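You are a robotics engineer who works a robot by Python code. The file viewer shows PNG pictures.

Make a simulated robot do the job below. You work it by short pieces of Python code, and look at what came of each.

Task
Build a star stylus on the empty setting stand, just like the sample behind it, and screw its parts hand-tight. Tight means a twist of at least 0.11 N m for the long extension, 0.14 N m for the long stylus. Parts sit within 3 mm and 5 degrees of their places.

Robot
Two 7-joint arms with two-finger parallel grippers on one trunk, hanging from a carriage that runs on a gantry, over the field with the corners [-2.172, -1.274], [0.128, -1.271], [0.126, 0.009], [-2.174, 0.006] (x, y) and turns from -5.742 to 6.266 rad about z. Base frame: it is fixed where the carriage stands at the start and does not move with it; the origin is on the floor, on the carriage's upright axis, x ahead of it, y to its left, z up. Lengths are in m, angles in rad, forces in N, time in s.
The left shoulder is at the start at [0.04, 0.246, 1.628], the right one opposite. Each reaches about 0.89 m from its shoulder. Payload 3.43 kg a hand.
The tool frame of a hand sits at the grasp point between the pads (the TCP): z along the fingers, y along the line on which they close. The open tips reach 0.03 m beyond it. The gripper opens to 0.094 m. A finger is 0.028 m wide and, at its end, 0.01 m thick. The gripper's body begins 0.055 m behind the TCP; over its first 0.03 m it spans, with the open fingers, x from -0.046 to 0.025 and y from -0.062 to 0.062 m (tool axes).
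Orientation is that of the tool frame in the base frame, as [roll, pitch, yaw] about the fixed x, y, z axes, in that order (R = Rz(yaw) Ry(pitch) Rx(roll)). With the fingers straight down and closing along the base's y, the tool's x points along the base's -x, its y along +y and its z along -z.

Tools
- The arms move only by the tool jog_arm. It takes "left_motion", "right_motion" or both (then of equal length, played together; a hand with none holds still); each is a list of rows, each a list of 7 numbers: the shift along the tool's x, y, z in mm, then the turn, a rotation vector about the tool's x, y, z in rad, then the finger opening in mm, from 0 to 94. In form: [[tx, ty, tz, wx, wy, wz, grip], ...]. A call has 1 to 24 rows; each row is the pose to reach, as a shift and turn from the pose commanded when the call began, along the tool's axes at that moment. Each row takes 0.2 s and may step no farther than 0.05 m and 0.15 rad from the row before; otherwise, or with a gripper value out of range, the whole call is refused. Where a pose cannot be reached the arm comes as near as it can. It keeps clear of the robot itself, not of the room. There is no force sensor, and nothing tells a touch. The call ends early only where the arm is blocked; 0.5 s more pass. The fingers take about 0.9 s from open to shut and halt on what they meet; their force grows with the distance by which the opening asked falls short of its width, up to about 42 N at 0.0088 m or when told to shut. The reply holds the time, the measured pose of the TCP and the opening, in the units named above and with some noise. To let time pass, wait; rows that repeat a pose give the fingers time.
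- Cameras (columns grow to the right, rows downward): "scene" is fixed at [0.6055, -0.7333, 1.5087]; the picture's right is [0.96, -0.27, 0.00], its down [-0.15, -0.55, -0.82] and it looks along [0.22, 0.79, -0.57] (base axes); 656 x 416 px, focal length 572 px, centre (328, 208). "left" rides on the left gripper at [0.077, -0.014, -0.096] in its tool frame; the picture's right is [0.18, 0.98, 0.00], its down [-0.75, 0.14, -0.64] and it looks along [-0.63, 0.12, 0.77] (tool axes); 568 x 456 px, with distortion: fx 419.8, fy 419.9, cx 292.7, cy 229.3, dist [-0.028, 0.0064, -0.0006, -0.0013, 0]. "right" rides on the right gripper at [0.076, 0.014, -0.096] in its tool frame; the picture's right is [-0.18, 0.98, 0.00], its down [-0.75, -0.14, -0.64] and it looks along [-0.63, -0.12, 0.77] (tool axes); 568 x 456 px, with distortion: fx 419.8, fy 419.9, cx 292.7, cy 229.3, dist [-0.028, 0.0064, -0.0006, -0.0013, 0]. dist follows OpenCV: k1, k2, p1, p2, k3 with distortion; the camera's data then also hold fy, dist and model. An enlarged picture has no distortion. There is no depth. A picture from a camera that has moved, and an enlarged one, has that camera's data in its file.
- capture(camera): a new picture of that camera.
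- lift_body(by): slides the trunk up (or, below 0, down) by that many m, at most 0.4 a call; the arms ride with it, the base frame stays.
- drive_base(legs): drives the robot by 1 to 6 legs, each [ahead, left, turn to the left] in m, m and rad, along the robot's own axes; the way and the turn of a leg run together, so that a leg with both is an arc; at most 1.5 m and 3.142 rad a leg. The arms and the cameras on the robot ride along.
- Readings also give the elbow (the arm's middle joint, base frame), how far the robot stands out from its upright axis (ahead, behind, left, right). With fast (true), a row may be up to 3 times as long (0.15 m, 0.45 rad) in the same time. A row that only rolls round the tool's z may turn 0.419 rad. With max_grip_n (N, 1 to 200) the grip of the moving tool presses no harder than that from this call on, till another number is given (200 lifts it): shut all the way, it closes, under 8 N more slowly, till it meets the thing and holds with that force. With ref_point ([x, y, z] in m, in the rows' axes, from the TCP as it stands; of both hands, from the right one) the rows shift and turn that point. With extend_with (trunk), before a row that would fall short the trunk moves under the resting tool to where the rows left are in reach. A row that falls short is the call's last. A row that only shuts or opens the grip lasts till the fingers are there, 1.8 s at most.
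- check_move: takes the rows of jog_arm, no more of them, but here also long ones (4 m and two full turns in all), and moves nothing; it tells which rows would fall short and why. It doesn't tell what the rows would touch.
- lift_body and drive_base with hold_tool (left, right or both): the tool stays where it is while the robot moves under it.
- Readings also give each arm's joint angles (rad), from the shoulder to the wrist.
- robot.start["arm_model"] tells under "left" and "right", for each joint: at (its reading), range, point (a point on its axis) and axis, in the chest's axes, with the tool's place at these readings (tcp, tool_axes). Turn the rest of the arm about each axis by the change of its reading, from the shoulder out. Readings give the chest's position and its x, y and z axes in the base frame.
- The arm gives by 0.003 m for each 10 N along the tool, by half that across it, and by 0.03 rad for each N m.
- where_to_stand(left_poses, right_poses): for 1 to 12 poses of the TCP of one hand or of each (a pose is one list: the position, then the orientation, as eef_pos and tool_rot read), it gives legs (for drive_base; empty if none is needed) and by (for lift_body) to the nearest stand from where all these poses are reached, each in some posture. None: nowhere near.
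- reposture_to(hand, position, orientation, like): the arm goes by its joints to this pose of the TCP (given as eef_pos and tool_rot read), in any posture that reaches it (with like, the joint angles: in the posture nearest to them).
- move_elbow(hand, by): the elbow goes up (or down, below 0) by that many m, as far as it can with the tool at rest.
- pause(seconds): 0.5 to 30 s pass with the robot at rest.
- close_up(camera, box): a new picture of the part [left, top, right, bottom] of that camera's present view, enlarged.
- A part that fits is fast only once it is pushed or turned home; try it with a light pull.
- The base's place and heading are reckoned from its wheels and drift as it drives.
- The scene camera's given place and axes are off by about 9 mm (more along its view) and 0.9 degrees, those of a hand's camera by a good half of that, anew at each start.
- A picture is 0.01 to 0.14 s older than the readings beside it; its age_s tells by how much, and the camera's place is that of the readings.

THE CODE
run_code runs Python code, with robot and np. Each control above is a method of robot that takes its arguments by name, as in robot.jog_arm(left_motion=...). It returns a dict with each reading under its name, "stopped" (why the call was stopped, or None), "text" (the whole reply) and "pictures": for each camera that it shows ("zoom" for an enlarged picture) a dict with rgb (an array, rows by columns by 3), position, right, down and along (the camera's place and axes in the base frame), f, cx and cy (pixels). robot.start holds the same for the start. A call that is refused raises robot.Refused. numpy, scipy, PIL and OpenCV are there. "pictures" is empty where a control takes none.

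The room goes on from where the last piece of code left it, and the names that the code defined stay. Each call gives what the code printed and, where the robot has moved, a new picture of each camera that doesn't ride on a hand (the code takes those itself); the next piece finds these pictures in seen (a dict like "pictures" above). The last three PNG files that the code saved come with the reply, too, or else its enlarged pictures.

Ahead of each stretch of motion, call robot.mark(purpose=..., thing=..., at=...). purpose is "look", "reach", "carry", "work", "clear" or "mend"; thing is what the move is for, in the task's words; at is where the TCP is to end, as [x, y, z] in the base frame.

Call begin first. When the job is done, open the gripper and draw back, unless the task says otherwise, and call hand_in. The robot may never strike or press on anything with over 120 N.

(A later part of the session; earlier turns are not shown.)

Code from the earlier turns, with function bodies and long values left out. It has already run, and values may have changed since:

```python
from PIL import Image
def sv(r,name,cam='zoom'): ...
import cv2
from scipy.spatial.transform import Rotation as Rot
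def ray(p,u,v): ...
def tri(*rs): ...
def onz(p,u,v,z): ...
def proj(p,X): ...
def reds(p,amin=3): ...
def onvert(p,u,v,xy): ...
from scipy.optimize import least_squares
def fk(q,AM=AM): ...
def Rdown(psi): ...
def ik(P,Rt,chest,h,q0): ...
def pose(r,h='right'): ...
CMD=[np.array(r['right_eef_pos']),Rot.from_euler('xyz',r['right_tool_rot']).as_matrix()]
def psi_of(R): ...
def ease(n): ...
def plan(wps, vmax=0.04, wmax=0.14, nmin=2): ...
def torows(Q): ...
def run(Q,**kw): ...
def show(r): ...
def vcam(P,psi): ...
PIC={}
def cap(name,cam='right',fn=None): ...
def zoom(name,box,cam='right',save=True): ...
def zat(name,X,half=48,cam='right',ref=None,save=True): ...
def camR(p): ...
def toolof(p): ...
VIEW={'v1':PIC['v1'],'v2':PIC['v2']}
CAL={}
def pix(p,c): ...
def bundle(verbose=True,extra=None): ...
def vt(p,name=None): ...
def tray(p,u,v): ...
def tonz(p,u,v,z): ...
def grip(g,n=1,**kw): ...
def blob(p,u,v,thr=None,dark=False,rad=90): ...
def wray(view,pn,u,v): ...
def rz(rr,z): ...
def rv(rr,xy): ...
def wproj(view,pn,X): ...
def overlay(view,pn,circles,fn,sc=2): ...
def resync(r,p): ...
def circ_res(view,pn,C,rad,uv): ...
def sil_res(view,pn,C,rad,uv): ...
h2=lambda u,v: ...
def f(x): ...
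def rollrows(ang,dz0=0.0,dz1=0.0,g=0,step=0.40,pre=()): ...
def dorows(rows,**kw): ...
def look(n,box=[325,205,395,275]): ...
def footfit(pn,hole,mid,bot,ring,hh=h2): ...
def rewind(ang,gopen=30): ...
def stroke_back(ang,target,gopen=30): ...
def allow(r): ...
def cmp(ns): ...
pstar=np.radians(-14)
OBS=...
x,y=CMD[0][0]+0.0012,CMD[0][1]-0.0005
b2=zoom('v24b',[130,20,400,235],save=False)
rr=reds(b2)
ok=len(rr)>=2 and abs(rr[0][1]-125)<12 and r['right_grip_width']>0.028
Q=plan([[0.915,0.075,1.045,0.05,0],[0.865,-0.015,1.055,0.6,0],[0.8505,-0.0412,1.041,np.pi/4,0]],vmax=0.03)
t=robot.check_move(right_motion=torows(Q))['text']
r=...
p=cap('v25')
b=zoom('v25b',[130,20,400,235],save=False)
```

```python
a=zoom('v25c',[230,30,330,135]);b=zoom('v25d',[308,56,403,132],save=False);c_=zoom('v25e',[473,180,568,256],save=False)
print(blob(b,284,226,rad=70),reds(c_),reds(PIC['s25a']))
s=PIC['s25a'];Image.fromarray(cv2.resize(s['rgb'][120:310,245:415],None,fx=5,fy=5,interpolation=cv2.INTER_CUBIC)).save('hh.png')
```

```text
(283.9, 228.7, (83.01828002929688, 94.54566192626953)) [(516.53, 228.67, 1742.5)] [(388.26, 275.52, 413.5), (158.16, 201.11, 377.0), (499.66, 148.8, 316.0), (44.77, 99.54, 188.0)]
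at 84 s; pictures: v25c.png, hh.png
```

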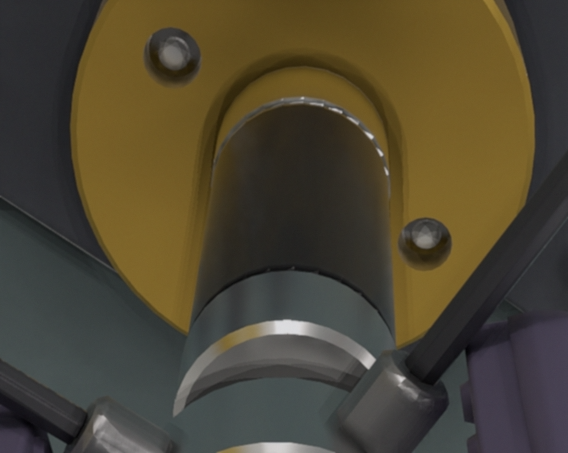

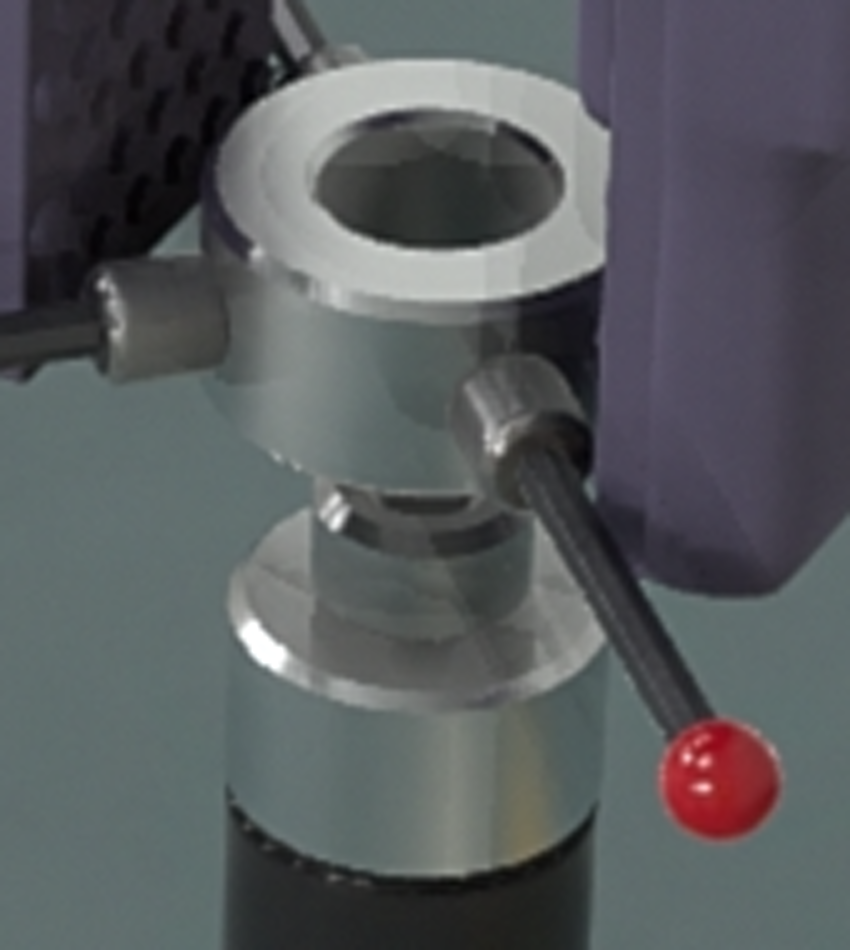

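```python
h3=lambda u,v:(245+(u+.5)/5-.5,120+(v+.5)/5-.5)
OBS+=[('v25','v25d','boltP',284,229),('v25','v25c','nA',172,56.5),('v25','v25c','nB',425,243.5),('scene','s21a','nA',322,324),
      ('v25','v25a','hub2',269.5,269),('scene','s25a','hub2',*h3(436,178)),('v25','v25b','bW',508.79,40.81),('scene','s25a','bW',158.16,201.11),('v25','v25b','bS',40.62,125.67),('scene','s25a','bS',388.26,275.52)]
VIEW['v25']=PIC['v25']
bundle(False,extra=lambda X:[(X['nA'][2]-X['mA'][2])/1e-4,(X['nB'][2]-X['mA'][2])/1e-4,(np.linalg.norm(X['nA']-X['nB'])-0.036)/1e-4])
X=CAL['X'];P,R=CAL['T']['v25'];print('P-cmd',P-CMD[0],'hub in tool',R.T@(X['hub2']-P))
print('plate centre',(X['nA']+X['nB'])/2,'hub',X['hub2'],'star angle',np.degrees(np.arctan2(*(X['bS']-X['bW'])[1::-1]))+45)
def f(x):
    C=x[:3];rad=0.01
    res=[sil_res('scene','s25a',C,rad,h3(226,620)),sil_res('scene','s25a',C,rad,h3(607,620))]
    res+=[circ_res('scene','s25a',C,rad,h3(*uv)) for uv in((416,711),(300,690),(530,690))]
    res+=[circ_res('v25','v25c',C,rad,uv) for uv in((288,320),(215,344),(183,380),(350,338))]
    return np.array(res)*1000
s=least_squares(f,[0.8502,-0.041,0.993]);print(s.x,s.fun);SH=s.x
print('hub - ext',(X['hub2']-SH)*1000)
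```

```text
cost 49.7146649696585 mount [-0.0067  0.0021  0.001  -0.0032  0.0088 -0.0058] sd [0.0003 0.0002 0.0004 0.0013 0.0011 0.0011] 
scene [ 0.0084  0.0115 -0.0068 -0.0004  0.0022 -0.0056] fp [0.0003 0.0005]
v1 [-0.0002 -0.0001  0.0008  0.0003 -0.0007 -0.0007]
v2 [-0.0005 -0.0003 -0.0003  0.0001  0.0002 -0.0012]
v3 [-0.0009  0.0002 -0.0002  0.      0.0001  0.    ]
v5 [-0.0002  0.0008 -0.0005 -0.      0.0003  0.001 ]
v7 [ 0.0006  0.0009  0.0004 -0.0002 -0.0003  0.0005]
v8 [ 0.0009  0.0003  0.0003 -0.0002 -0.0006 -0.0005]
v9 [ 0.0002 -0.0006 -0.0005  0.      0.     -0.    ]
v11 [-0.0008 -0.0014 -0.0005 -0.0007  0.0002 -0.0001]
v21 [ 0.0005 -0.0001  0.0003 -0.0001 -0.0001  0.0003]
v25 [0.0003 0.0003 0.0002 0.0002 0.0003 0.0001]
bS [ 0.8503 -0.086   1.0129] [0.3 0.3 0.6]
bW [ 0.8042 -0.0401  1.0126] [0.3 0.4 0.7]
boltM [ 0.8505 -0.0917  0.8855] [0.2 0.2 0.4]
boltP [0.8504 0.0122 0.8856] [0.2 0.2 0.4]
exttop [ 0.8507 -0.2893  0.9715] [0.3 0.6 0.9]
holeA [ 0.927 -0.123  0.893] [0.2 0.2 0.4]
holeB [ 0.9624 -0.1169  0.893 ] [0.3 0.3 0.4]
holeC [ 0.9447 -0.12    0.893 ] [0.2 0.3 0.4]
hub [0.9397 0.1231 0.8912] [0.4 0.4 0.6]
hub2 [ 0.8502 -0.0399  1.0185] [0.4 0.4 0.6]
mA [ 0.8508 -0.058   0.9227] [0.2 0.2 0.4]
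mB [ 0.8508 -0.0221  0.9228] [0.2 0.2 0.4]
mC [ 0.8507 -0.0401  0.923 ] [0.3 0.2 0.5]
nA [ 0.8501 -0.0579  0.9227] [0.2 0.2 0.4]
nB [ 0.8507 -0.0219  0.9227] [0.3 0.2 0.4]
pinM [ 0.8505 -0.0577  0.9197] [0.2 0.2 0.4]
pinP [ 0.8505 -0.0219  0.9197] [0.2 0.2 0.4]
rbolt [ 0.8505 -0.1526  0.8857] [0.2 0.3 0.4]
rcornL [ 0.8309 -0.1646  0.8951] [0.2 0.3 0.4]
shorttop [ 0.8508 -0.1892  0.9415] [0.3 0.8 0.9]
star0 [0.9002 0.0996 0.8857] [0.3 0.3 0.5]
star1 [0.963  0.0835 0.8857] [0.4 0.3 0.5]
star2 [0.979  0.1467 0.8857] [0.5 0.4 0.5]
star3 [0.9159 0.1625 0.8857] [0.4 0.4 0.5]
styball [ 0.8507 -0.2394  0.9549] [0.3 0.8 0.9]
P-cmd [-0.0007  0.0013 -0.0016] hub in tool [-0.0002 -0.0001  0.0209]
plate centre [ 0.8504 -0.0399  0.9227] hub [ 0.8502 -0.0399  1.0185] star angle 0.13043808735133666
[ 0.8503 -0.0397  0.992 ] [-0.1648 -0.0607 -0.0309  0.3239 -0.2269 -0.056  -0.0506  0.1093 -0.1494]
hub - ext [-0.1074 -0.2488 26.4595]
at 84 s; pictures: none, as the robot has not moved
```

```python
x,y=CMD[0][0]+0.0001,CMD[0][1]+0.0002
r=run(np.array([[x,y,z,np.pi/4,0] for z in (1.038,1.035,1.0325,1.030,1.0275,1.025)]))
p=cap('v26');vt(p)
a=zoom('v26a',[222,110,342,206]);b=zoom('v26b',[130,20,400,235],save=False);print(reds(b))
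s=zoom('s26a',[322,175,392,245],'scene',save=False);print(reds(s))
Image.fromarray(cv2.resize(s['rgb'][120:310,245:415],None,fx=5,fy=5,interpolation=cv2.INTER_CUBIC)).save('hh.png')
```

```text
t 84.9 P [ 0.8504 -0.0405  1.0259] err mm [-0.2  0.5  0.9] rot err [-0.0032 -0.0089  0.0022] grip 0.0311 
 q [0.162, 0.3, 1.004, 1.251, 0.789, -1.592, -1.405] chest [0.1213, -0.0075, 1.5486] stopped None
virtual tcp [ 0.8496 -0.0403  1.0247] - cmd mm [-0.96  0.67 -0.34] rot [-0.0064 -0.0053  0.0016]
[(40.62, 125.43, 1482.0), (509.13, 40.38, 1711.5)]
[(385.01, 319.91, 405.5), (157.46, 244.65, 359.0), (496.17, 192.22, 310.5), (44.77, 99.56, 188.5)]
at 85 s; pictures: scene, v26.png, v26a.png, hh.png
```

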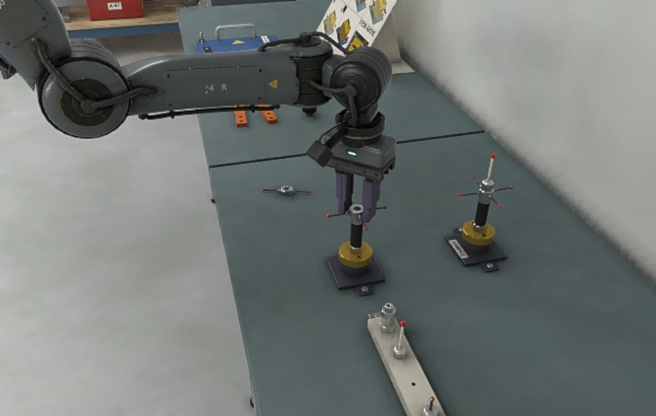

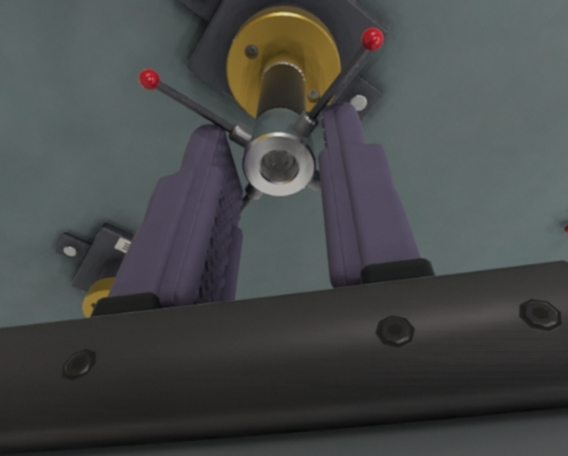

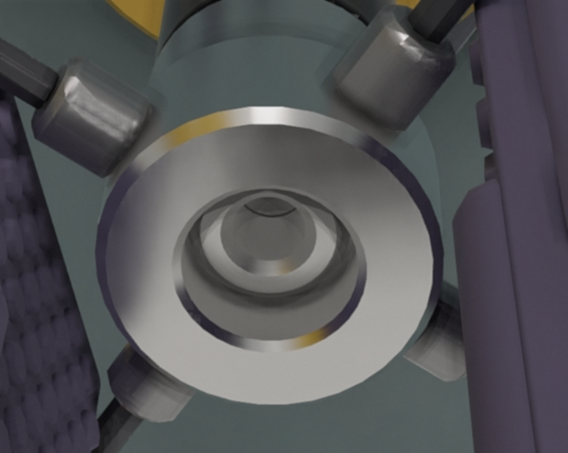

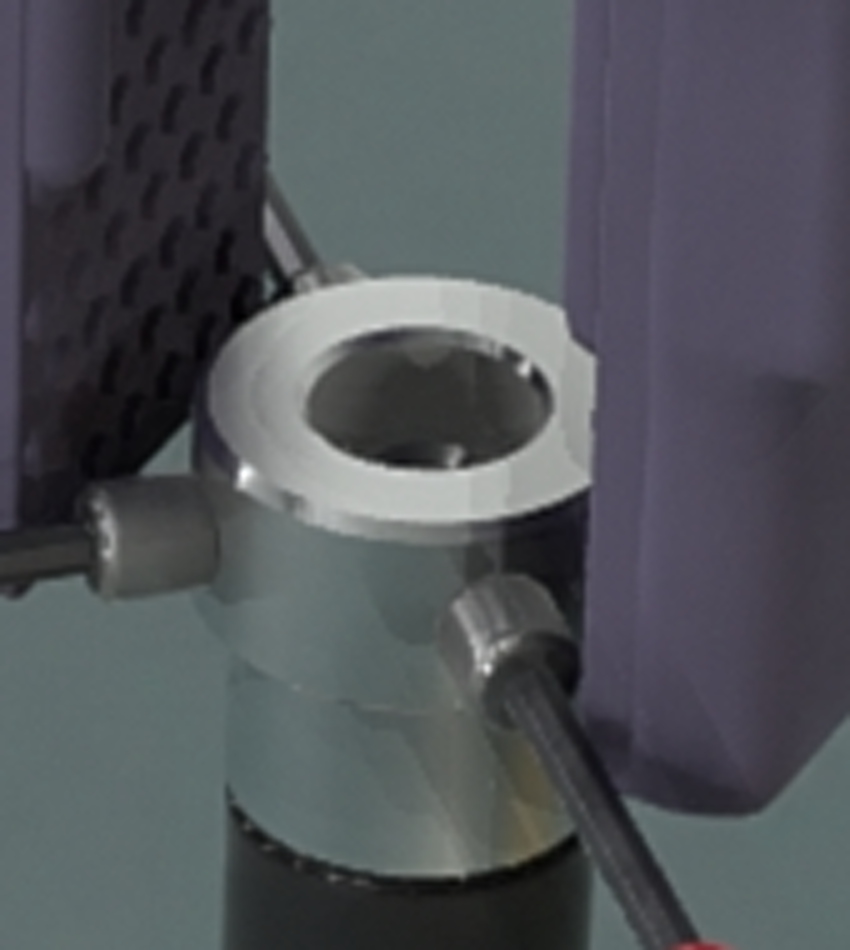

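```python
robot.mark(purpose='clear',thing='four-arm star',at=[0.8505,-0.041,1.05])
r=run(np.array([[*CMD[0],np.pi/4,46]]))
x,y=CMD[0][:2]
Q=plan([[x,y,1.046,np.pi/4,46],[x,y-0.03,1.056,0.9,44],[0.8507,-0.20,1.025,1.45,38],[0.8507,-0.2402,0.995,1.57,36],[0.8507,-0.2402,0.945,1.57,34]],vmax=0.028)
print(np.round(Q[:4],4))
t=robot.check_move(right_motion=torows(Q))['text'];print(len(Q),t)
if t.startswith('every row') and r['right_grip_width']>0.042:
    robot.mark(purpose='reach',thing='long stylus',at=[0.8507,-0.2395,0.928])
    r=run(Q)
p=cap('v27');vt(p)
a=zoom('v27a',[228,85,338,173],save=False);b=zoom('v27b',[225,190,335,290],save=False);print(reds(b))
Image.fromarray(np.hstack([a['rgb'],b['rgb']])).save('gg.png')
s=zoom('s27a',[322,185,392,245],'scene');print(reds(s))
```

```text
t 85.7 P [ 0.8509 -0.0412  1.025 ] err mm [ 0.3 -0.2  0. ] rot err [-0.0032 -0.0061  0.0022] grip 0.0458 
 q [0.164, 0.298, 1.011, 1.246, 0.784, -1.585, -1.407] chest [0.1213, -0.0074, 1.5485] stopped None
[[ 0.8506 -0.041   1.0429  0.7854 46.    ]
 [ 0.8506 -0.0541  1.0535  0.8347 45.0879]
 [ 0.8506 -0.083   1.0556  0.949  43.3439]
 [ 0.8506 -0.1127  1.0519  1.0795 41.8804]]
11 every row is in reach
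t 88.5 P [ 0.8523 -0.2379  0.9466] err mm [1.6 2.3 1.6] rot err [-0.001  -0.0036  0.0076] grip 0.0339 
 q [0.061, 0.461, 1.569, 0.85, 0.229, -1.3, -2.166] chest [0.1212, -0.0074, 1.5486] stopped None
virtual tcp [ 0.8515 -0.2378  0.9467] - cmd mm [0.78 2.36 1.67] rot [-0.0024 -0.0043  0.0077]
[(280.0, 187.61, 2119.0), (266.37, 109.42, 5182.0)]
[(394.85, 305.16, 550.0)]
at 89 s; pictures: scene, v27.png, gg.png, s27a.png
```

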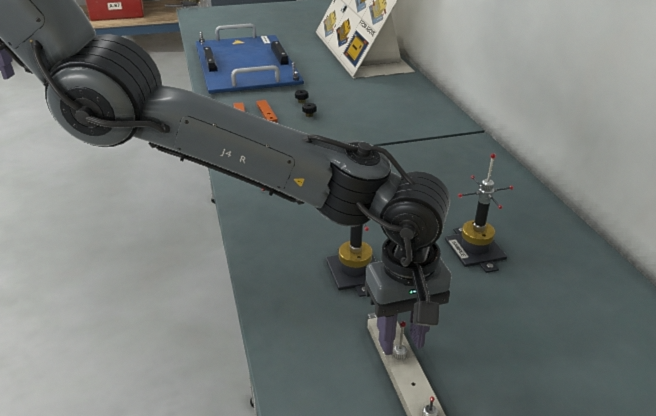

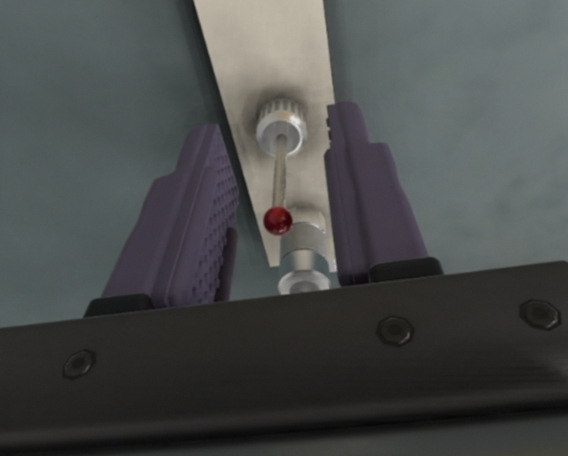

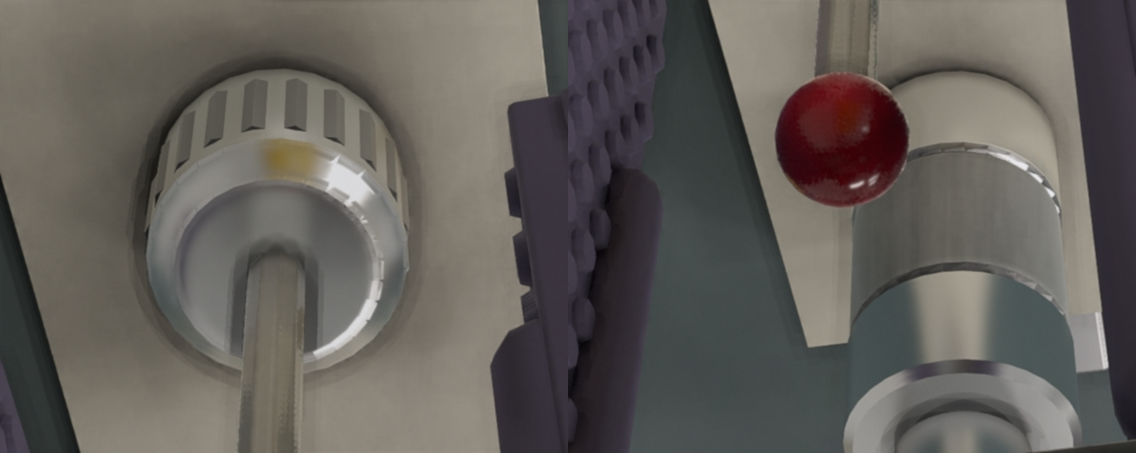

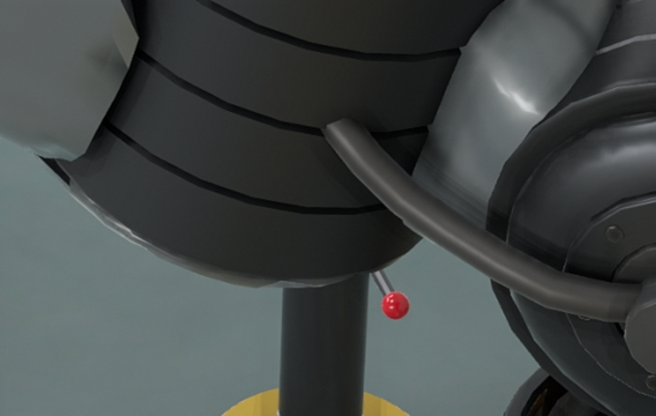

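```python
print('south ball',rz(wray('scene','s26a',385.01,319.91),0.9988),rz(wray('scene','s27a',394.85,305.16),0.9988))
OBS+=[('v27','v27b','styball',842-568,139),('v27','v27b','rcornR',808-568,347.5),('v8','v8c','rcornR',737-568,296),('v2','v2c','rcornR',446,310)]
VIEW['v27']=PIC['v27']
EX=lambda X:[(X['nA'][2]-X['mA'][2])/1e-4,(X['nB'][2]-X['mA'][2])/1e-4,(np.linalg.norm(X['nA']-X['nB'])-0.036)/1e-4]
bundle(False,extra=EX)
X=CAL['X'];P,R=CAL['T']['v27'];print('P-cmd',P-CMD[0],'ball in tool',R.T@(X['styball']-P))
B=rv(wray('v27','v27a',277,272),X['styball']);print('body top',B,R.T@(B-P))
print('dia',np.linalg.norm(rz(wray('v27','v27a',146,256),B[2]-.002)-rz(wray('v27','v27a',408,256),B[2]-.002)))
o,d=wray('v27','v27a',278,69);u=d[:2]/np.linalg.norm(d[:2]);print('foot',rv((o,d),B[:2]-u*0.009))
```

```text
south ball [ 0.8503 -0.0853  0.9988] [ 0.8503 -0.0857  0.9988]
cost 51.24776041168578 mount [-0.0067  0.0021  0.001  -0.0032  0.0091 -0.0061] sd [0.0003 0.0002 0.0004 0.0013 0.0011 0.001 ] 
scene [ 0.0085  0.0118 -0.0068 -0.0005  0.0023 -0.0057] fp [0.0003 0.0004]
v1 [-0.0002 -0.0001  0.0008  0.0003 -0.0007 -0.0007]
v2 [-0.0005 -0.0003 -0.0002  0.0001  0.0002 -0.0011]
v3 [-0.0009  0.0003 -0.0002  0.      0.0001  0.    ]
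v5 [-0.0002  0.0008 -0.0005 -0.      0.0003  0.001 ]
v7 [ 0.0007  0.0009  0.0005 -0.0002 -0.0003  0.0004]
v8 [ 0.0009  0.0004  0.0003  0.0002 -0.0009 -0.0006]
v9 [ 0.0003 -0.0005 -0.0004  0.      0.     -0.    ]
v11 [-0.0007 -0.0014 -0.0004 -0.0007  0.0002 -0.0001]
v21 [ 0.0005 -0.0001  0.0003 -0.0001 -0.0001  0.0003]
v25 [0.0003 0.0003 0.0002 0.0002 0.0002 0.0001]
v27 [-0.0002 -0.0002 -0.0004 -0.0005  0.0003  0.0002]
bS [ 0.8503 -0.086   1.013 ] [0.3 0.3 0.6]
bW [ 0.8042 -0.0402  1.0127] [0.3 0.4 0.7]
boltM [ 0.8506 -0.0916  0.8856] [0.2 0.2 0.4]
boltP [0.8504 0.0122 0.8857] [0.2 0.2 0.4]
exttop [ 0.8507 -0.2892  0.9716] [0.3 0.6 0.9]
holeA [ 0.927  -0.1229  0.8931] [0.2 0.2 0.4]
holeB [ 0.9624 -0.1169  0.893 ] [0.2 0.3 0.4]
holeC [ 0.9447 -0.1199  0.8931] [0.2 0.3 0.4]
hub [0.9397 0.1231 0.8912] [0.4 0.4 0.6]
hub2 [ 0.8502 -0.0399  1.0185] [0.4 0.4 0.6]
mA [ 0.8508 -0.058   0.9228] [0.2 0.2 0.4]
mB [ 0.8508 -0.0221  0.9229] [0.2 0.2 0.4]
mC [ 0.8507 -0.0401  0.9231] [0.3 0.2 0.5]
nA [ 0.8501 -0.0579  0.9228] [0.2 0.2 0.4]
nB [ 0.8507 -0.0219  0.9228] [0.3 0.2 0.4]
pinM [ 0.8505 -0.0577  0.9198] [0.2 0.2 0.4]
pinP [ 0.8505 -0.0219  0.9198] [0.2 0.2 0.4]
rbolt [ 0.8506 -0.1525  0.8858] [0.2 0.3 0.4]
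rcornL [ 0.8309 -0.1646  0.8952] [0.2 0.3 0.4]
rcornR [ 0.8706 -0.1643  0.8952] [0.2 0.3 0.4]
shorttop [ 0.8508 -0.1892  0.9417] [0.3 0.8 0.8]
star0 [0.9002 0.0996 0.8858] [0.3 0.3 0.5]
star1 [0.963  0.0836 0.8858] [0.4 0.3 0.5]
star2 [0.979  0.1466 0.8857] [0.5 0.4 0.5]
star3 [0.9159 0.1625 0.8858] [0.4 0.4 0.5]
styball [ 0.8507 -0.2394  0.955 ] [0.3 0.7 0.9]
P-cmd [0.0006 0.0022 0.0013] ball in tool [ 0.0014  0.0006 -0.0087]
body top [ 0.8507 -0.2394  0.9088] [0.0013 0.0008 0.0375]
dia 0.018047937444801626
foot [ 0.8492 -0.2483  0.8961]
at 89 s; pictures: none, as the robot has not moved
```

```python
x,y=CMD[0][0]-0.0007,CMD[0][1]-0.0013
r=run(plan([[x,y,0.9272,1.57,30]],vmax=0.007))
p=cap('v28');vt(p)
a=zoom('v28a',[225,105,335,193],save=False);b=zoom('v28b',[220,205,330,305],save=False)
Image.fromarray(np.hstack([a['rgb'],b['rgb']])).save('gg.png')
s=zoom('s28a',[368,315,438,375],'scene')
```

```text
t 89.9 P [ 0.852  -0.2411  0.9271] err mm [ 2.   0.4 -0.1] rot err [-0.001  -0.0036  0.0076] grip 0.031 
 q [0.059, 0.499, 1.588, 0.735, 0.201, -1.222, -2.152] chest [0.1212, -0.0075, 1.5486] stopped None
virtual tcp [ 0.8516 -0.2411  0.9268] - cmd mm [ 1.56  0.37 -0.36] rot [-0.0014 -0.0034  0.0081]
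at 90 s; pictures: scene, v28.png, gg.png, s28a.png
```

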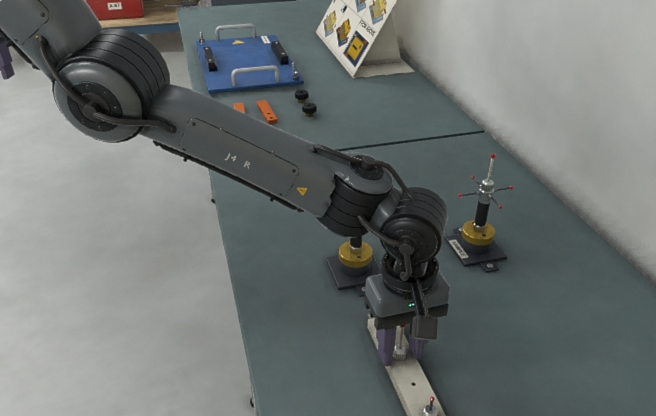

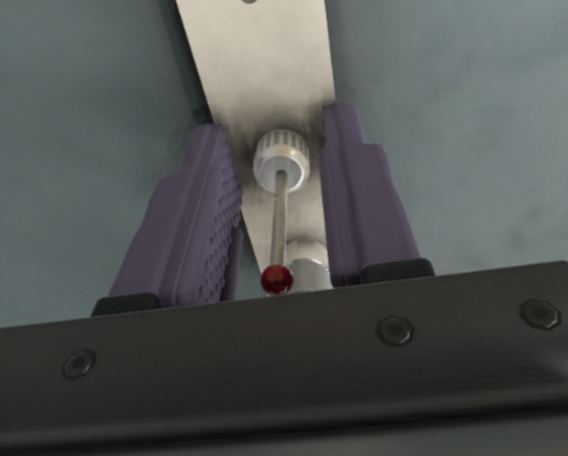

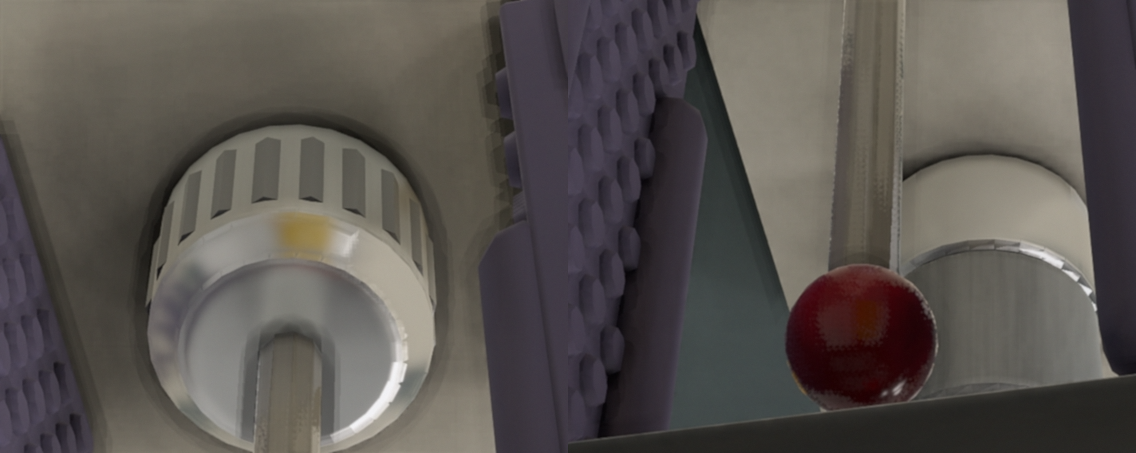

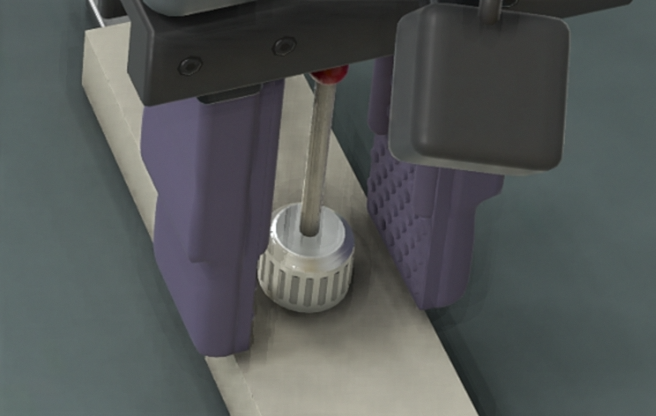

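```python
def sty_in_tool(pa,uva,pb,uvb,up=np.array([0,0,-1.])):
    def f(x):
        ball=x+up*0.0462
        return np.r_[pix(pa,CAL['Rm'].T@(x-CAL['tm']))-uva,pix(pb,CAL['Rm'].T@(ball-CAL['tm']))-uvb]
    s=least_squares(f,[0,0,0.018],x_scale=1e-3);return s.x,s.fun
P,R=toolof(PIC['v28'])
print(sty_in_tool(PIC['v28a'],(290,354),PIC['v28b'],(861-568,336),R.T@[0,0,1.]))
print(tonz(PIC['v28a'],290,354,0.927-0.9088))
```

```text
(array([-0.002 ,  0.0003,  0.0195]), array([-0.2285, -0.009 ,  0.1914,  0.0076]))
[-0.0012  0.0005  0.0182]
at 90 s; pictures: none, as the robot has not moved
```

```python
x,y,z=CMD[0]+[-0.0004,0.0014,0.0003]
r=run(np.array([[x,y,z,1.57,30],[x,y,z,1.57,0]]),max_grip_n=200)
p=cap('v29');vt(p)
a=zoom('v29a',[225,105,335,193],save=False);b=zoom('v29b',[220,205,330,305],save=False)
robot.mark(purpose='carry',thing='long stylus',at=[0.8503,-0.04,1.039])
Q=plan([[x,y,0.945,1.57,0],[x,y,0.975,1.65,0],[x-0.002,-0.20,1.035,2.0,0],[0.849,-0.11,1.07,2.5,0],[0.8505,-0.0408,1.060,2.9,0]],vmax=0.028)
print(np.round(Q,4))
t=robot.check_move(right_motion=torows(Q))['text'];print(len(Q),t)
Image.fromarray(np.hstack([a['rgb'],b['rgb']])).save('gg.png')
```

```text
t 90.5 P [ 0.8513 -0.2397  0.9277] err mm [1.7 0.4 0.2] rot err [-0.002  -0.0026 -0.0014] grip 0.0167 
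 q [0.061, 0.492, 1.587, 0.749, 0.208, -1.229, -2.147] chest [0.1212, -0.0074, 1.5486] stopped None
virtual tcp [ 0.8512 -0.2403  0.9274] - cmd mm [ 1.64 -0.22 -0.15] rot [-0.004  -0.0041 -0.001 ]
[[ 0.8496 -0.2401  0.9415  1.57    0.    ]
 [ 0.8496 -0.2401  0.9604  1.5978  0.    ]
 [ 0.8495 -0.2394  0.9818  1.6763  0.    ]
 [ 0.8488 -0.2286  1.0054  1.7914  0.    ]
 [ 0.8478 -0.2091  1.0275  1.9353  0.    ]
 [ 0.8477 -0.1883  1.043   2.0778  0.    ]
 [ 0.848  -0.1628  1.0565  2.2215  0.    ]
 [ 0.8485 -0.1353  1.0664  2.3641  0.    ]
 [ 0.849  -0.11    1.07    2.5003  0.    ]
 [ 0.8494 -0.088   1.0695  2.6258  0.    ]
 [ 0.8498 -0.0687  1.0675  2.737   0.    ]
 [ 0.8502 -0.0528  1.064   2.8297  0.    ]
 [ 0.8505 -0.0408  1.06    2.9     0.    ]]
13 every row is in reach
at 91 s; pictures: scene, v29.png, gg.png
```

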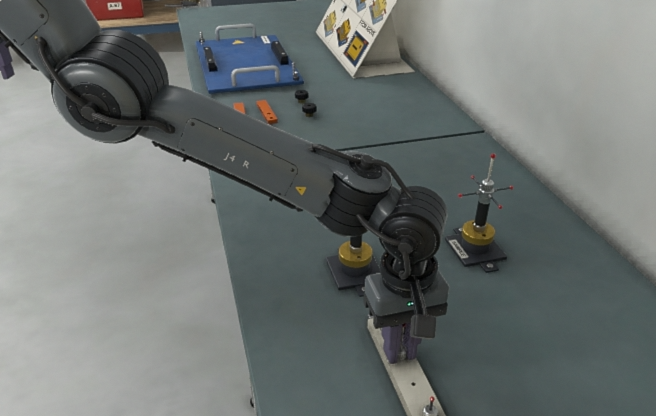

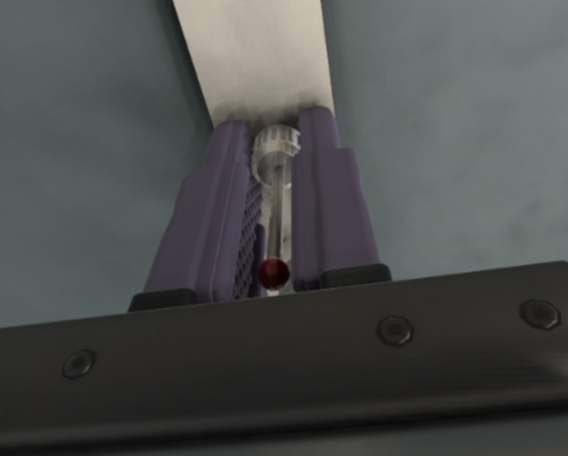

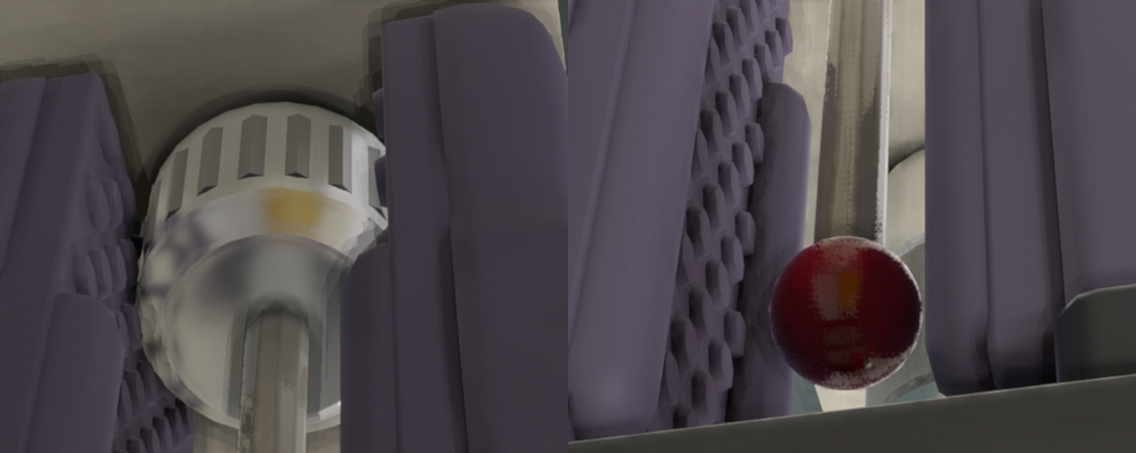

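```python
r=run(Q);allow(r)
p=cap('v30');vt(p)
a=zoom('v30a',[225,85,335,193],save=False);b=zoom('v30b',[220,205,330,305],save=False)
Image.fromarray(np.hstack([a['rgb'],b['rgb']])).save('gg.png')
s=zoom('s30a',[322,175,392,245],'scene');print(reds(s))
```

```text
t 93.6 P [ 0.8508 -0.0373  1.057 ] err mm [ 0.3  3.5 -3. ] rot err [-0.0049 -0.0009  0.0066] grip 0.0167 
 q [0.131, 0.257, 1.215, 1.417, -0.298, -1.705, -2.634] chest [0.1212, -0.0074, 1.5486] stopped None
["right joints allow a turn about the tool's z of: [6.283, -1.222]"]
virtual tcp [ 0.8495 -0.038   1.0578] - cmd mm [-1.03  2.77 -2.24] rot [-0.0058 -0.005   0.005 ]
[(385.34, 320.98, 403.5), (157.87, 245.12, 366.0), (496.19, 192.39, 333.5), (270.94, 123.59, 126.0), (44.83, 99.58, 189.0)]
at 94 s; pictures: scene, v30.png, gg.png, s30a.png
```

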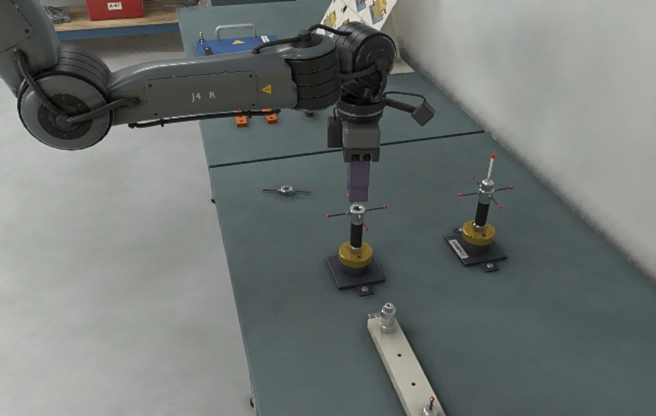

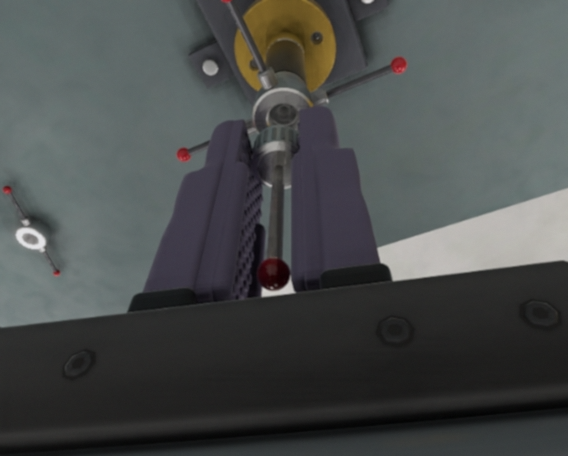

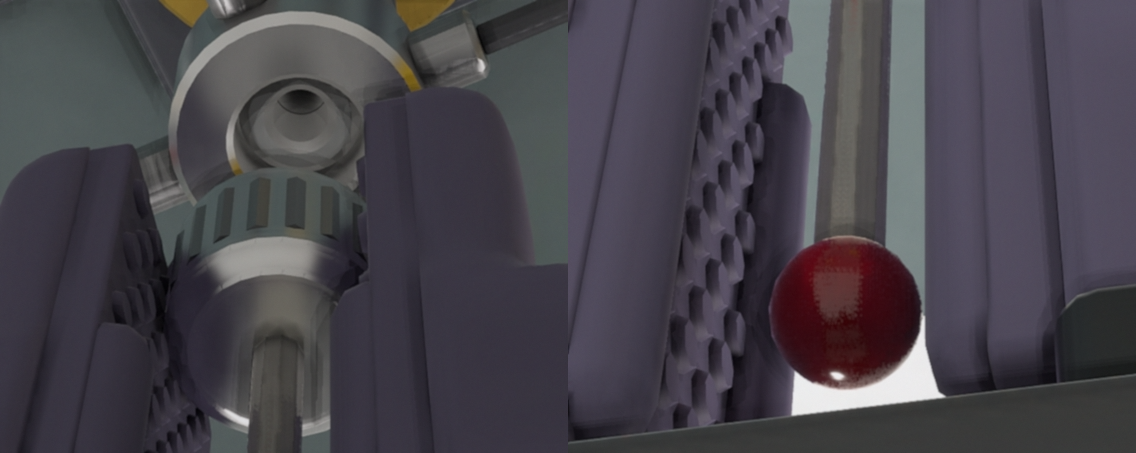

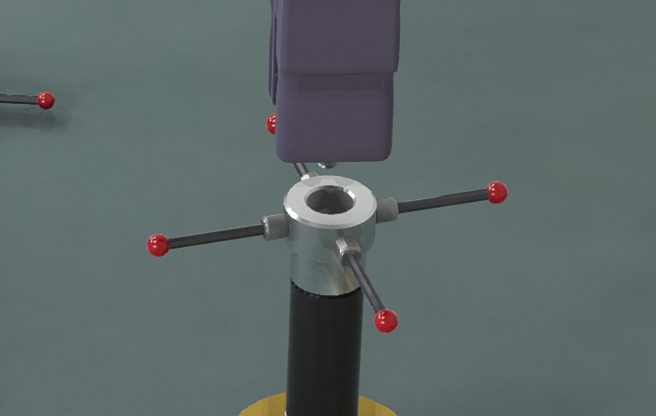

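```python
c_=zoom('v30c',[352,27,447,103],save=False);d=zoom('v30d',[137,116,232,192],save=False);e=zoom('v30e',[162,30,257,106],save=False);g=zoom('v30g',[235,70,330,146])
print(reds(c_),reds(d),blob(e,284,226,rad=70))
s=PIC['s30a'];Image.fromarray(cv2.resize(s['rgb'][120:310,245:415],None,fx=5,fy=5,interpolation=cv2.INTER_CUBIC)).save('hh.png')
OBS+=[('v30','v30c','cS',*reds(c_)[0][:2]),('v30','v30d','cN',*reds(d)[0][:2]),('v30','v30e','boltP',*blob(e,284,226,rad=70)[:2]),
      ('scene','s30a','cS',385.34,320.98),('scene','s30a','cW',157.87,245.12),('scene','s30a','cE',496.19,192.39)]
print(rz(wray('scene','s30a',385.34,320.98),0.9988),rz(ray(c_,*reds(c_)[0][:2]),0.9988),rz(ray(d,*reds(d)[0][:2]),0.9988))
```

```text
[(278.29, 227.59, 7513.0)] [(279.14, 230.65, 5434.0)] (288.5, 225.5, (80.6438217163086, 93.90570831298828))
[ 0.8503 -0.0857  0.9988] [ 0.8574 -0.0843  0.9988] [0.8582 0.0081 0.9988]
at 94 s; pictures: v30g.png, hh.png
```

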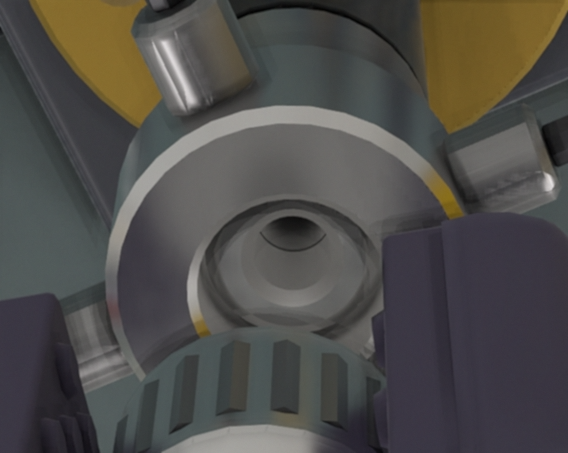

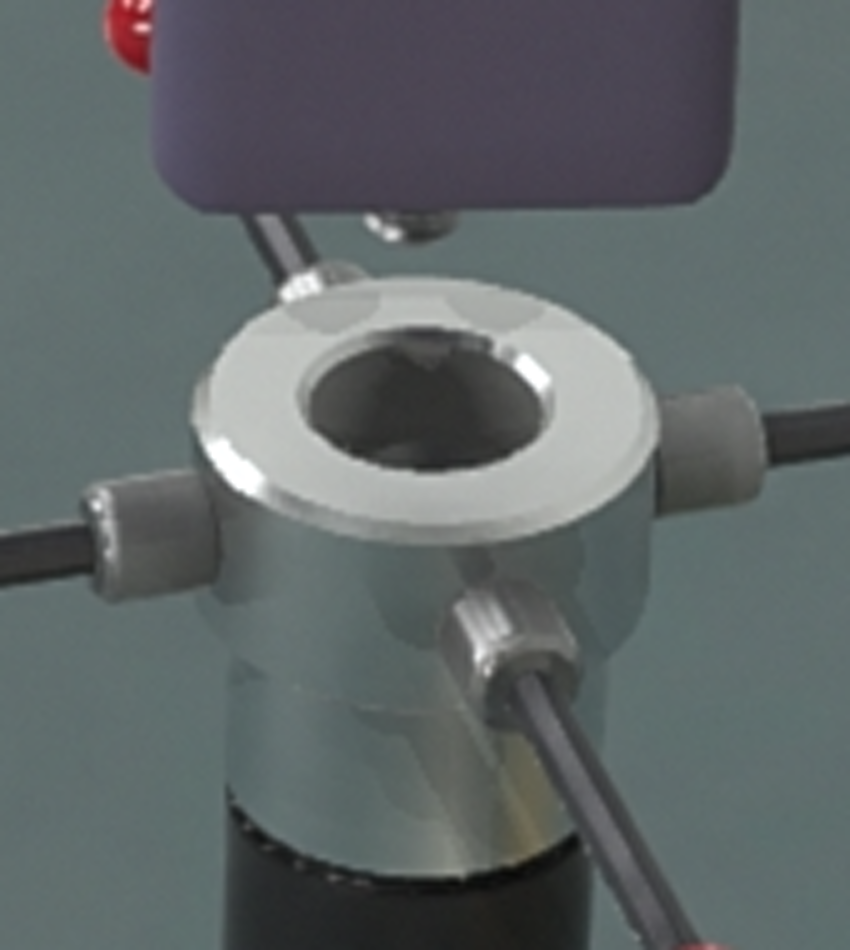

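```python
VIEW['v30']=PIC['v30']
EX2=lambda X:EX(X)+[(X[k][2]-X['cS'][2])/2e-4 for k in('cN','cW','cE')]+list((X['cN']+X['cS']-X['cW']-X['cE'])[:2]/2e-4)
import io,contextlib
buf=io.StringIO()
with contextlib.redirect_stdout(buf): bundle(False,extra=EX2)
print('\n'.join(l for l in buf.getvalue().split('\n') if l.startswith(('c','v30'))))
X=CAL['X'];P,R=CAL['T']['v30'];SC2=(X['cN']+X['cS'])/2;print('P-cmd',P-CMD[0],'star centre',SC2)
ball=tonz(PIC['v30b'],846-568,312,0.0188-0.0462)
for zb in (0.0182,0.0188,0.0195):
    print(zb,'ball',tonz(PIC['v30b'],846-568,312,zb-0.0462),'body',tonz(PIC['v29a'],276,332,zb))
body=tonz(PIC['v29a'],276,332,0.0188);tip=body+[0,0,0.0138+0.011]
W=P+R@tip;print('tip',W,'minus hole',(W-SC2)*1000)
o,d=wray('scene','s30a',*h3(411,222));print('tip by scene',o+d*(W[1]-o[1])/d[1])
print('hole by hand cam',rz(wray('v30','v30g',294,253),0.9998))
```

```text
cost 55.913516546480835 mount [-0.0067  0.0021  0.001  -0.0031  0.0091 -0.006 ] sd [0.0003 0.0002 0.0004 0.0011 0.0011 0.001 ] 
v30 [ 0.0001 -0.0001 -0.0001 -0.0001 -0.0001 -0.0001]
cE [ 0.8962 -0.0397  0.9989] [0.3 0.5 0.5]
cN [0.8502 0.0061 0.9989] [0.3 0.3 0.5]
cS [ 0.8503 -0.0857  0.9989] [0.2 0.3 0.4]
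cW [ 0.8043 -0.04    0.9989] [0.3 0.5 0.5]
P-cmd [-0.001   0.0027 -0.0023] star centre [ 0.8503 -0.0398  0.9989]
0.0182 ball [ 0.0013  0.0001 -0.028 ] body [ 0.0005 -0.      0.0182]
0.0188 ball [ 0.0007 -0.0001 -0.0274] body [ 0.0002 -0.0001  0.0188]
0.0195 ball [-0.     -0.0002 -0.0267] body [-0.0003 -0.0002  0.0195]
tip [ 0.8499 -0.0383  1.0141] minus hole [-0.3506  1.4872 15.2282]
tip by scene [ 0.8496 -0.0383  1.015 ]
hole by hand cam [ 0.8507 -0.0402  0.9998]
at 94 s; pictures: none, as the robot has not moved
```

```python
x,y=CMD[0][0]+0.0005,CMD[0][1]-0.0010
r=run(np.array([[x,y,z,2.9,0] for z in (1.056,1.052,1.0485,1.0455)]))
def starview(n,verbose=True):
    v='v%d'%n;p=cap(v);vt(p);P0_,R0_=toolof(p);obs=[]
    for k in('cN','cS','cE','cW'):
        c=CAL['Rm'].T@(R0_.T@(CAL['X'][k]-P0_)-CAL['tm']);u,w=pix(p,c)
        if 10<u<558 and 10<w<280:
            z=zat(v+k,p['position']+camR(p)@c,48,ref=p,save=False);rr=[q for q in reds(z) if q[2]>2500]
            if rr:
                e=pix(z,c);q=min(rr,key=lambda q:np.hypot(q[0]-e[0],q[1]-e[1]));obs.append((k,z,q))
    def f(x):
        R=Rot.from_rotvec(x[3:]).as_matrix()@R0_;P=P0_+x[:3];res=[]
        for k,z,q in obs: res+=list(pix(z,CAL['Rm'].T@(R.T@(CAL['X'][k]-P)-CAL['tm']))-q[:2])
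        return np.r_[res,x[:3]/0.0007,x[3:]/0.001]
    s=least_squares(f,np.zeros(6),x_scale=1e-3);P=P0_+s.x[:3];R=Rot.from_rotvec(s.x[3:]).as_matrix()@R0_
    print([(k,q) for k,z,q in obs],'fit',s.x,'cost',s.cost);CAL['T'][v]=(P,R);return P,R
P,R=starview(31)
W=P+R@(body+[0,0,0.0138+0.0103]);print('P-cmd',P-CMD[0],'tip',W,'minus hole',(W-SC2)*1000)
a=zoom('v31a',[225,85,335,193])
s=zoom('s31a',[322,175,392,245],'scene');print(reds(s))
```

```text
t 94.7 P [ 0.8512 -0.0406  1.046 ] err mm [0.2 1.2 0.5] rot err [-0.0054 -0.0028  0.0046] grip 0.0167 
 q [0.12, 0.262, 1.213, 1.379, -0.3, -1.665, -2.63] chest [0.1212, -0.0074, 1.5486] stopped None
virtual tcp [ 0.8501 -0.0408  1.0452] - cmd mm [-0.91  0.96 -0.26] rot [-0.0062 -0.0051  0.0047]
[('cN', (288.76, 234.39, 5715.0)), ('cS', (288.42, 234.79, 8185.5))] fit [ 0.0001  0.0002 -0.0008 -0.0001 -0.     -0.0002] cost 0.8455974546735493
P-cmd [-0.0008  0.0012 -0.0011] tip [ 0.8506 -0.0408  1.0015] minus hole [ 0.3435 -0.9971  2.657 ]
[(385.38, 320.92, 400.5), (157.81, 245.28, 361.5), (496.19, 192.39, 333.5), (269.52, 123.75, 77.5), (44.79, 99.55, 187.5)]
at 95 s; pictures: scene, v31.png, v31a.png, s31a.png
```

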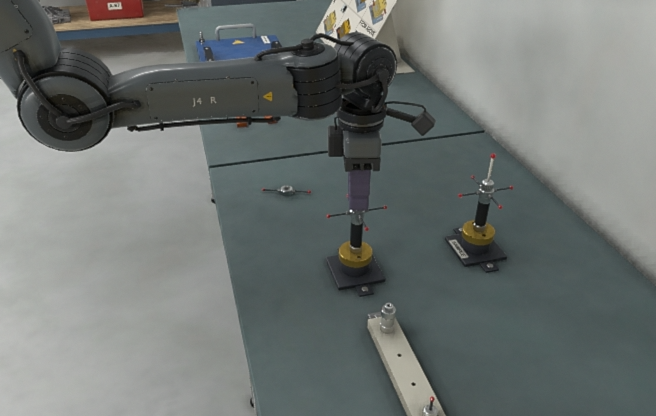

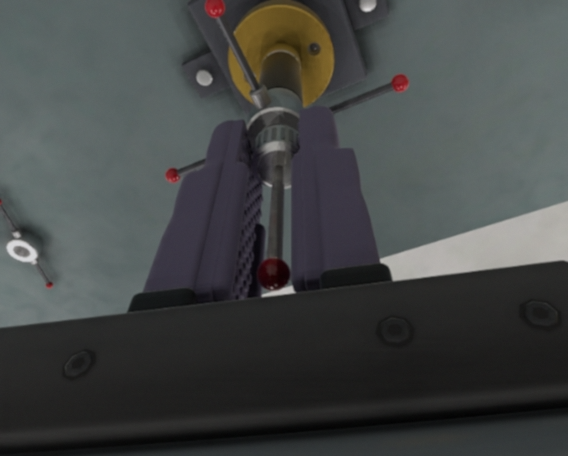

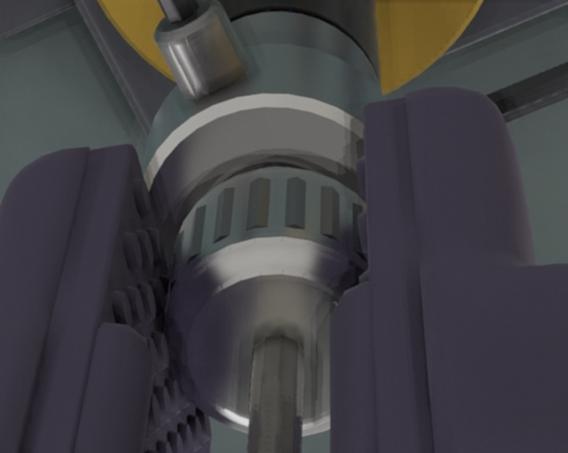

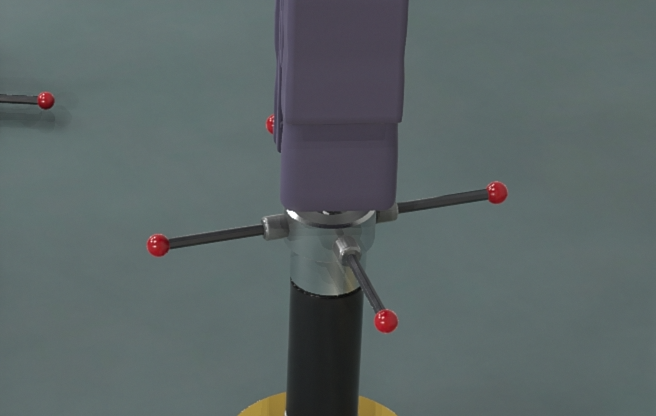

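```python
x,y=CMD[0][0]-0.0002,CMD[0][1]+0.0008
r=run(np.array([[x,y,z,2.9,0] for z in (1.0445,1.0425,1.0405,1.0385)]))
P,R=starview(32)
W=P+R@(body+[0,0,0.0138]);print('P-cmd',P-CMD[0],'foot',W,'minus hub top',(W-SC2-[0,0,0.0052])*1000)
a=zoom('v32a',[225,85,335,193],save=False);b=zoom('v32b',[220,205,330,305],save=False)
Image.fromarray(np.hstack([a['rgb'],b['rgb']])).save('gg.png')
s=zoom('s32a',[322,175,392,245],'scene');print(reds(s))
```

```text
t 95.8 P [ 0.8522 -0.0407  1.041 ] err mm [1.4 0.3 2.5] rot err [-0.0049 -0.0009  0.0066] grip 0.0167 
 q [0.12, 0.264, 1.21, 1.365, -0.3, -1.655, -2.627] chest [0.1214, -0.0075, 1.5488] stopped None
virtual tcp [ 0.8514 -0.0409  1.0422] - cmd mm [0.61 0.05 3.72] rot [-0.0023 -0.0043  0.0044]
[('cN', (282.35, 224.39, 6053.0)), ('cS', (298.86, 206.97, 8679.0)), ('cE', (282.0, 52.91, 11104.5))] fit [-0.0011  0.0011 -0.0015 -0.0016  0.0005 -0.0034] cost 22.645566380215865
P-cmd [-0.0005  0.0011  0.0023] foot [ 0.8506 -0.04    1.0082] minus hub top [ 0.3236 -0.1368  4.0865]
[(389.02, 319.73, 407.0), (160.62, 244.4, 366.0), (498.31, 191.74, 329.5), (270.76, 123.59, 65.0), (44.81, 99.58, 189.5)]
at 96 s; pictures: scene, v32.png, gg.png, s32a.png
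```

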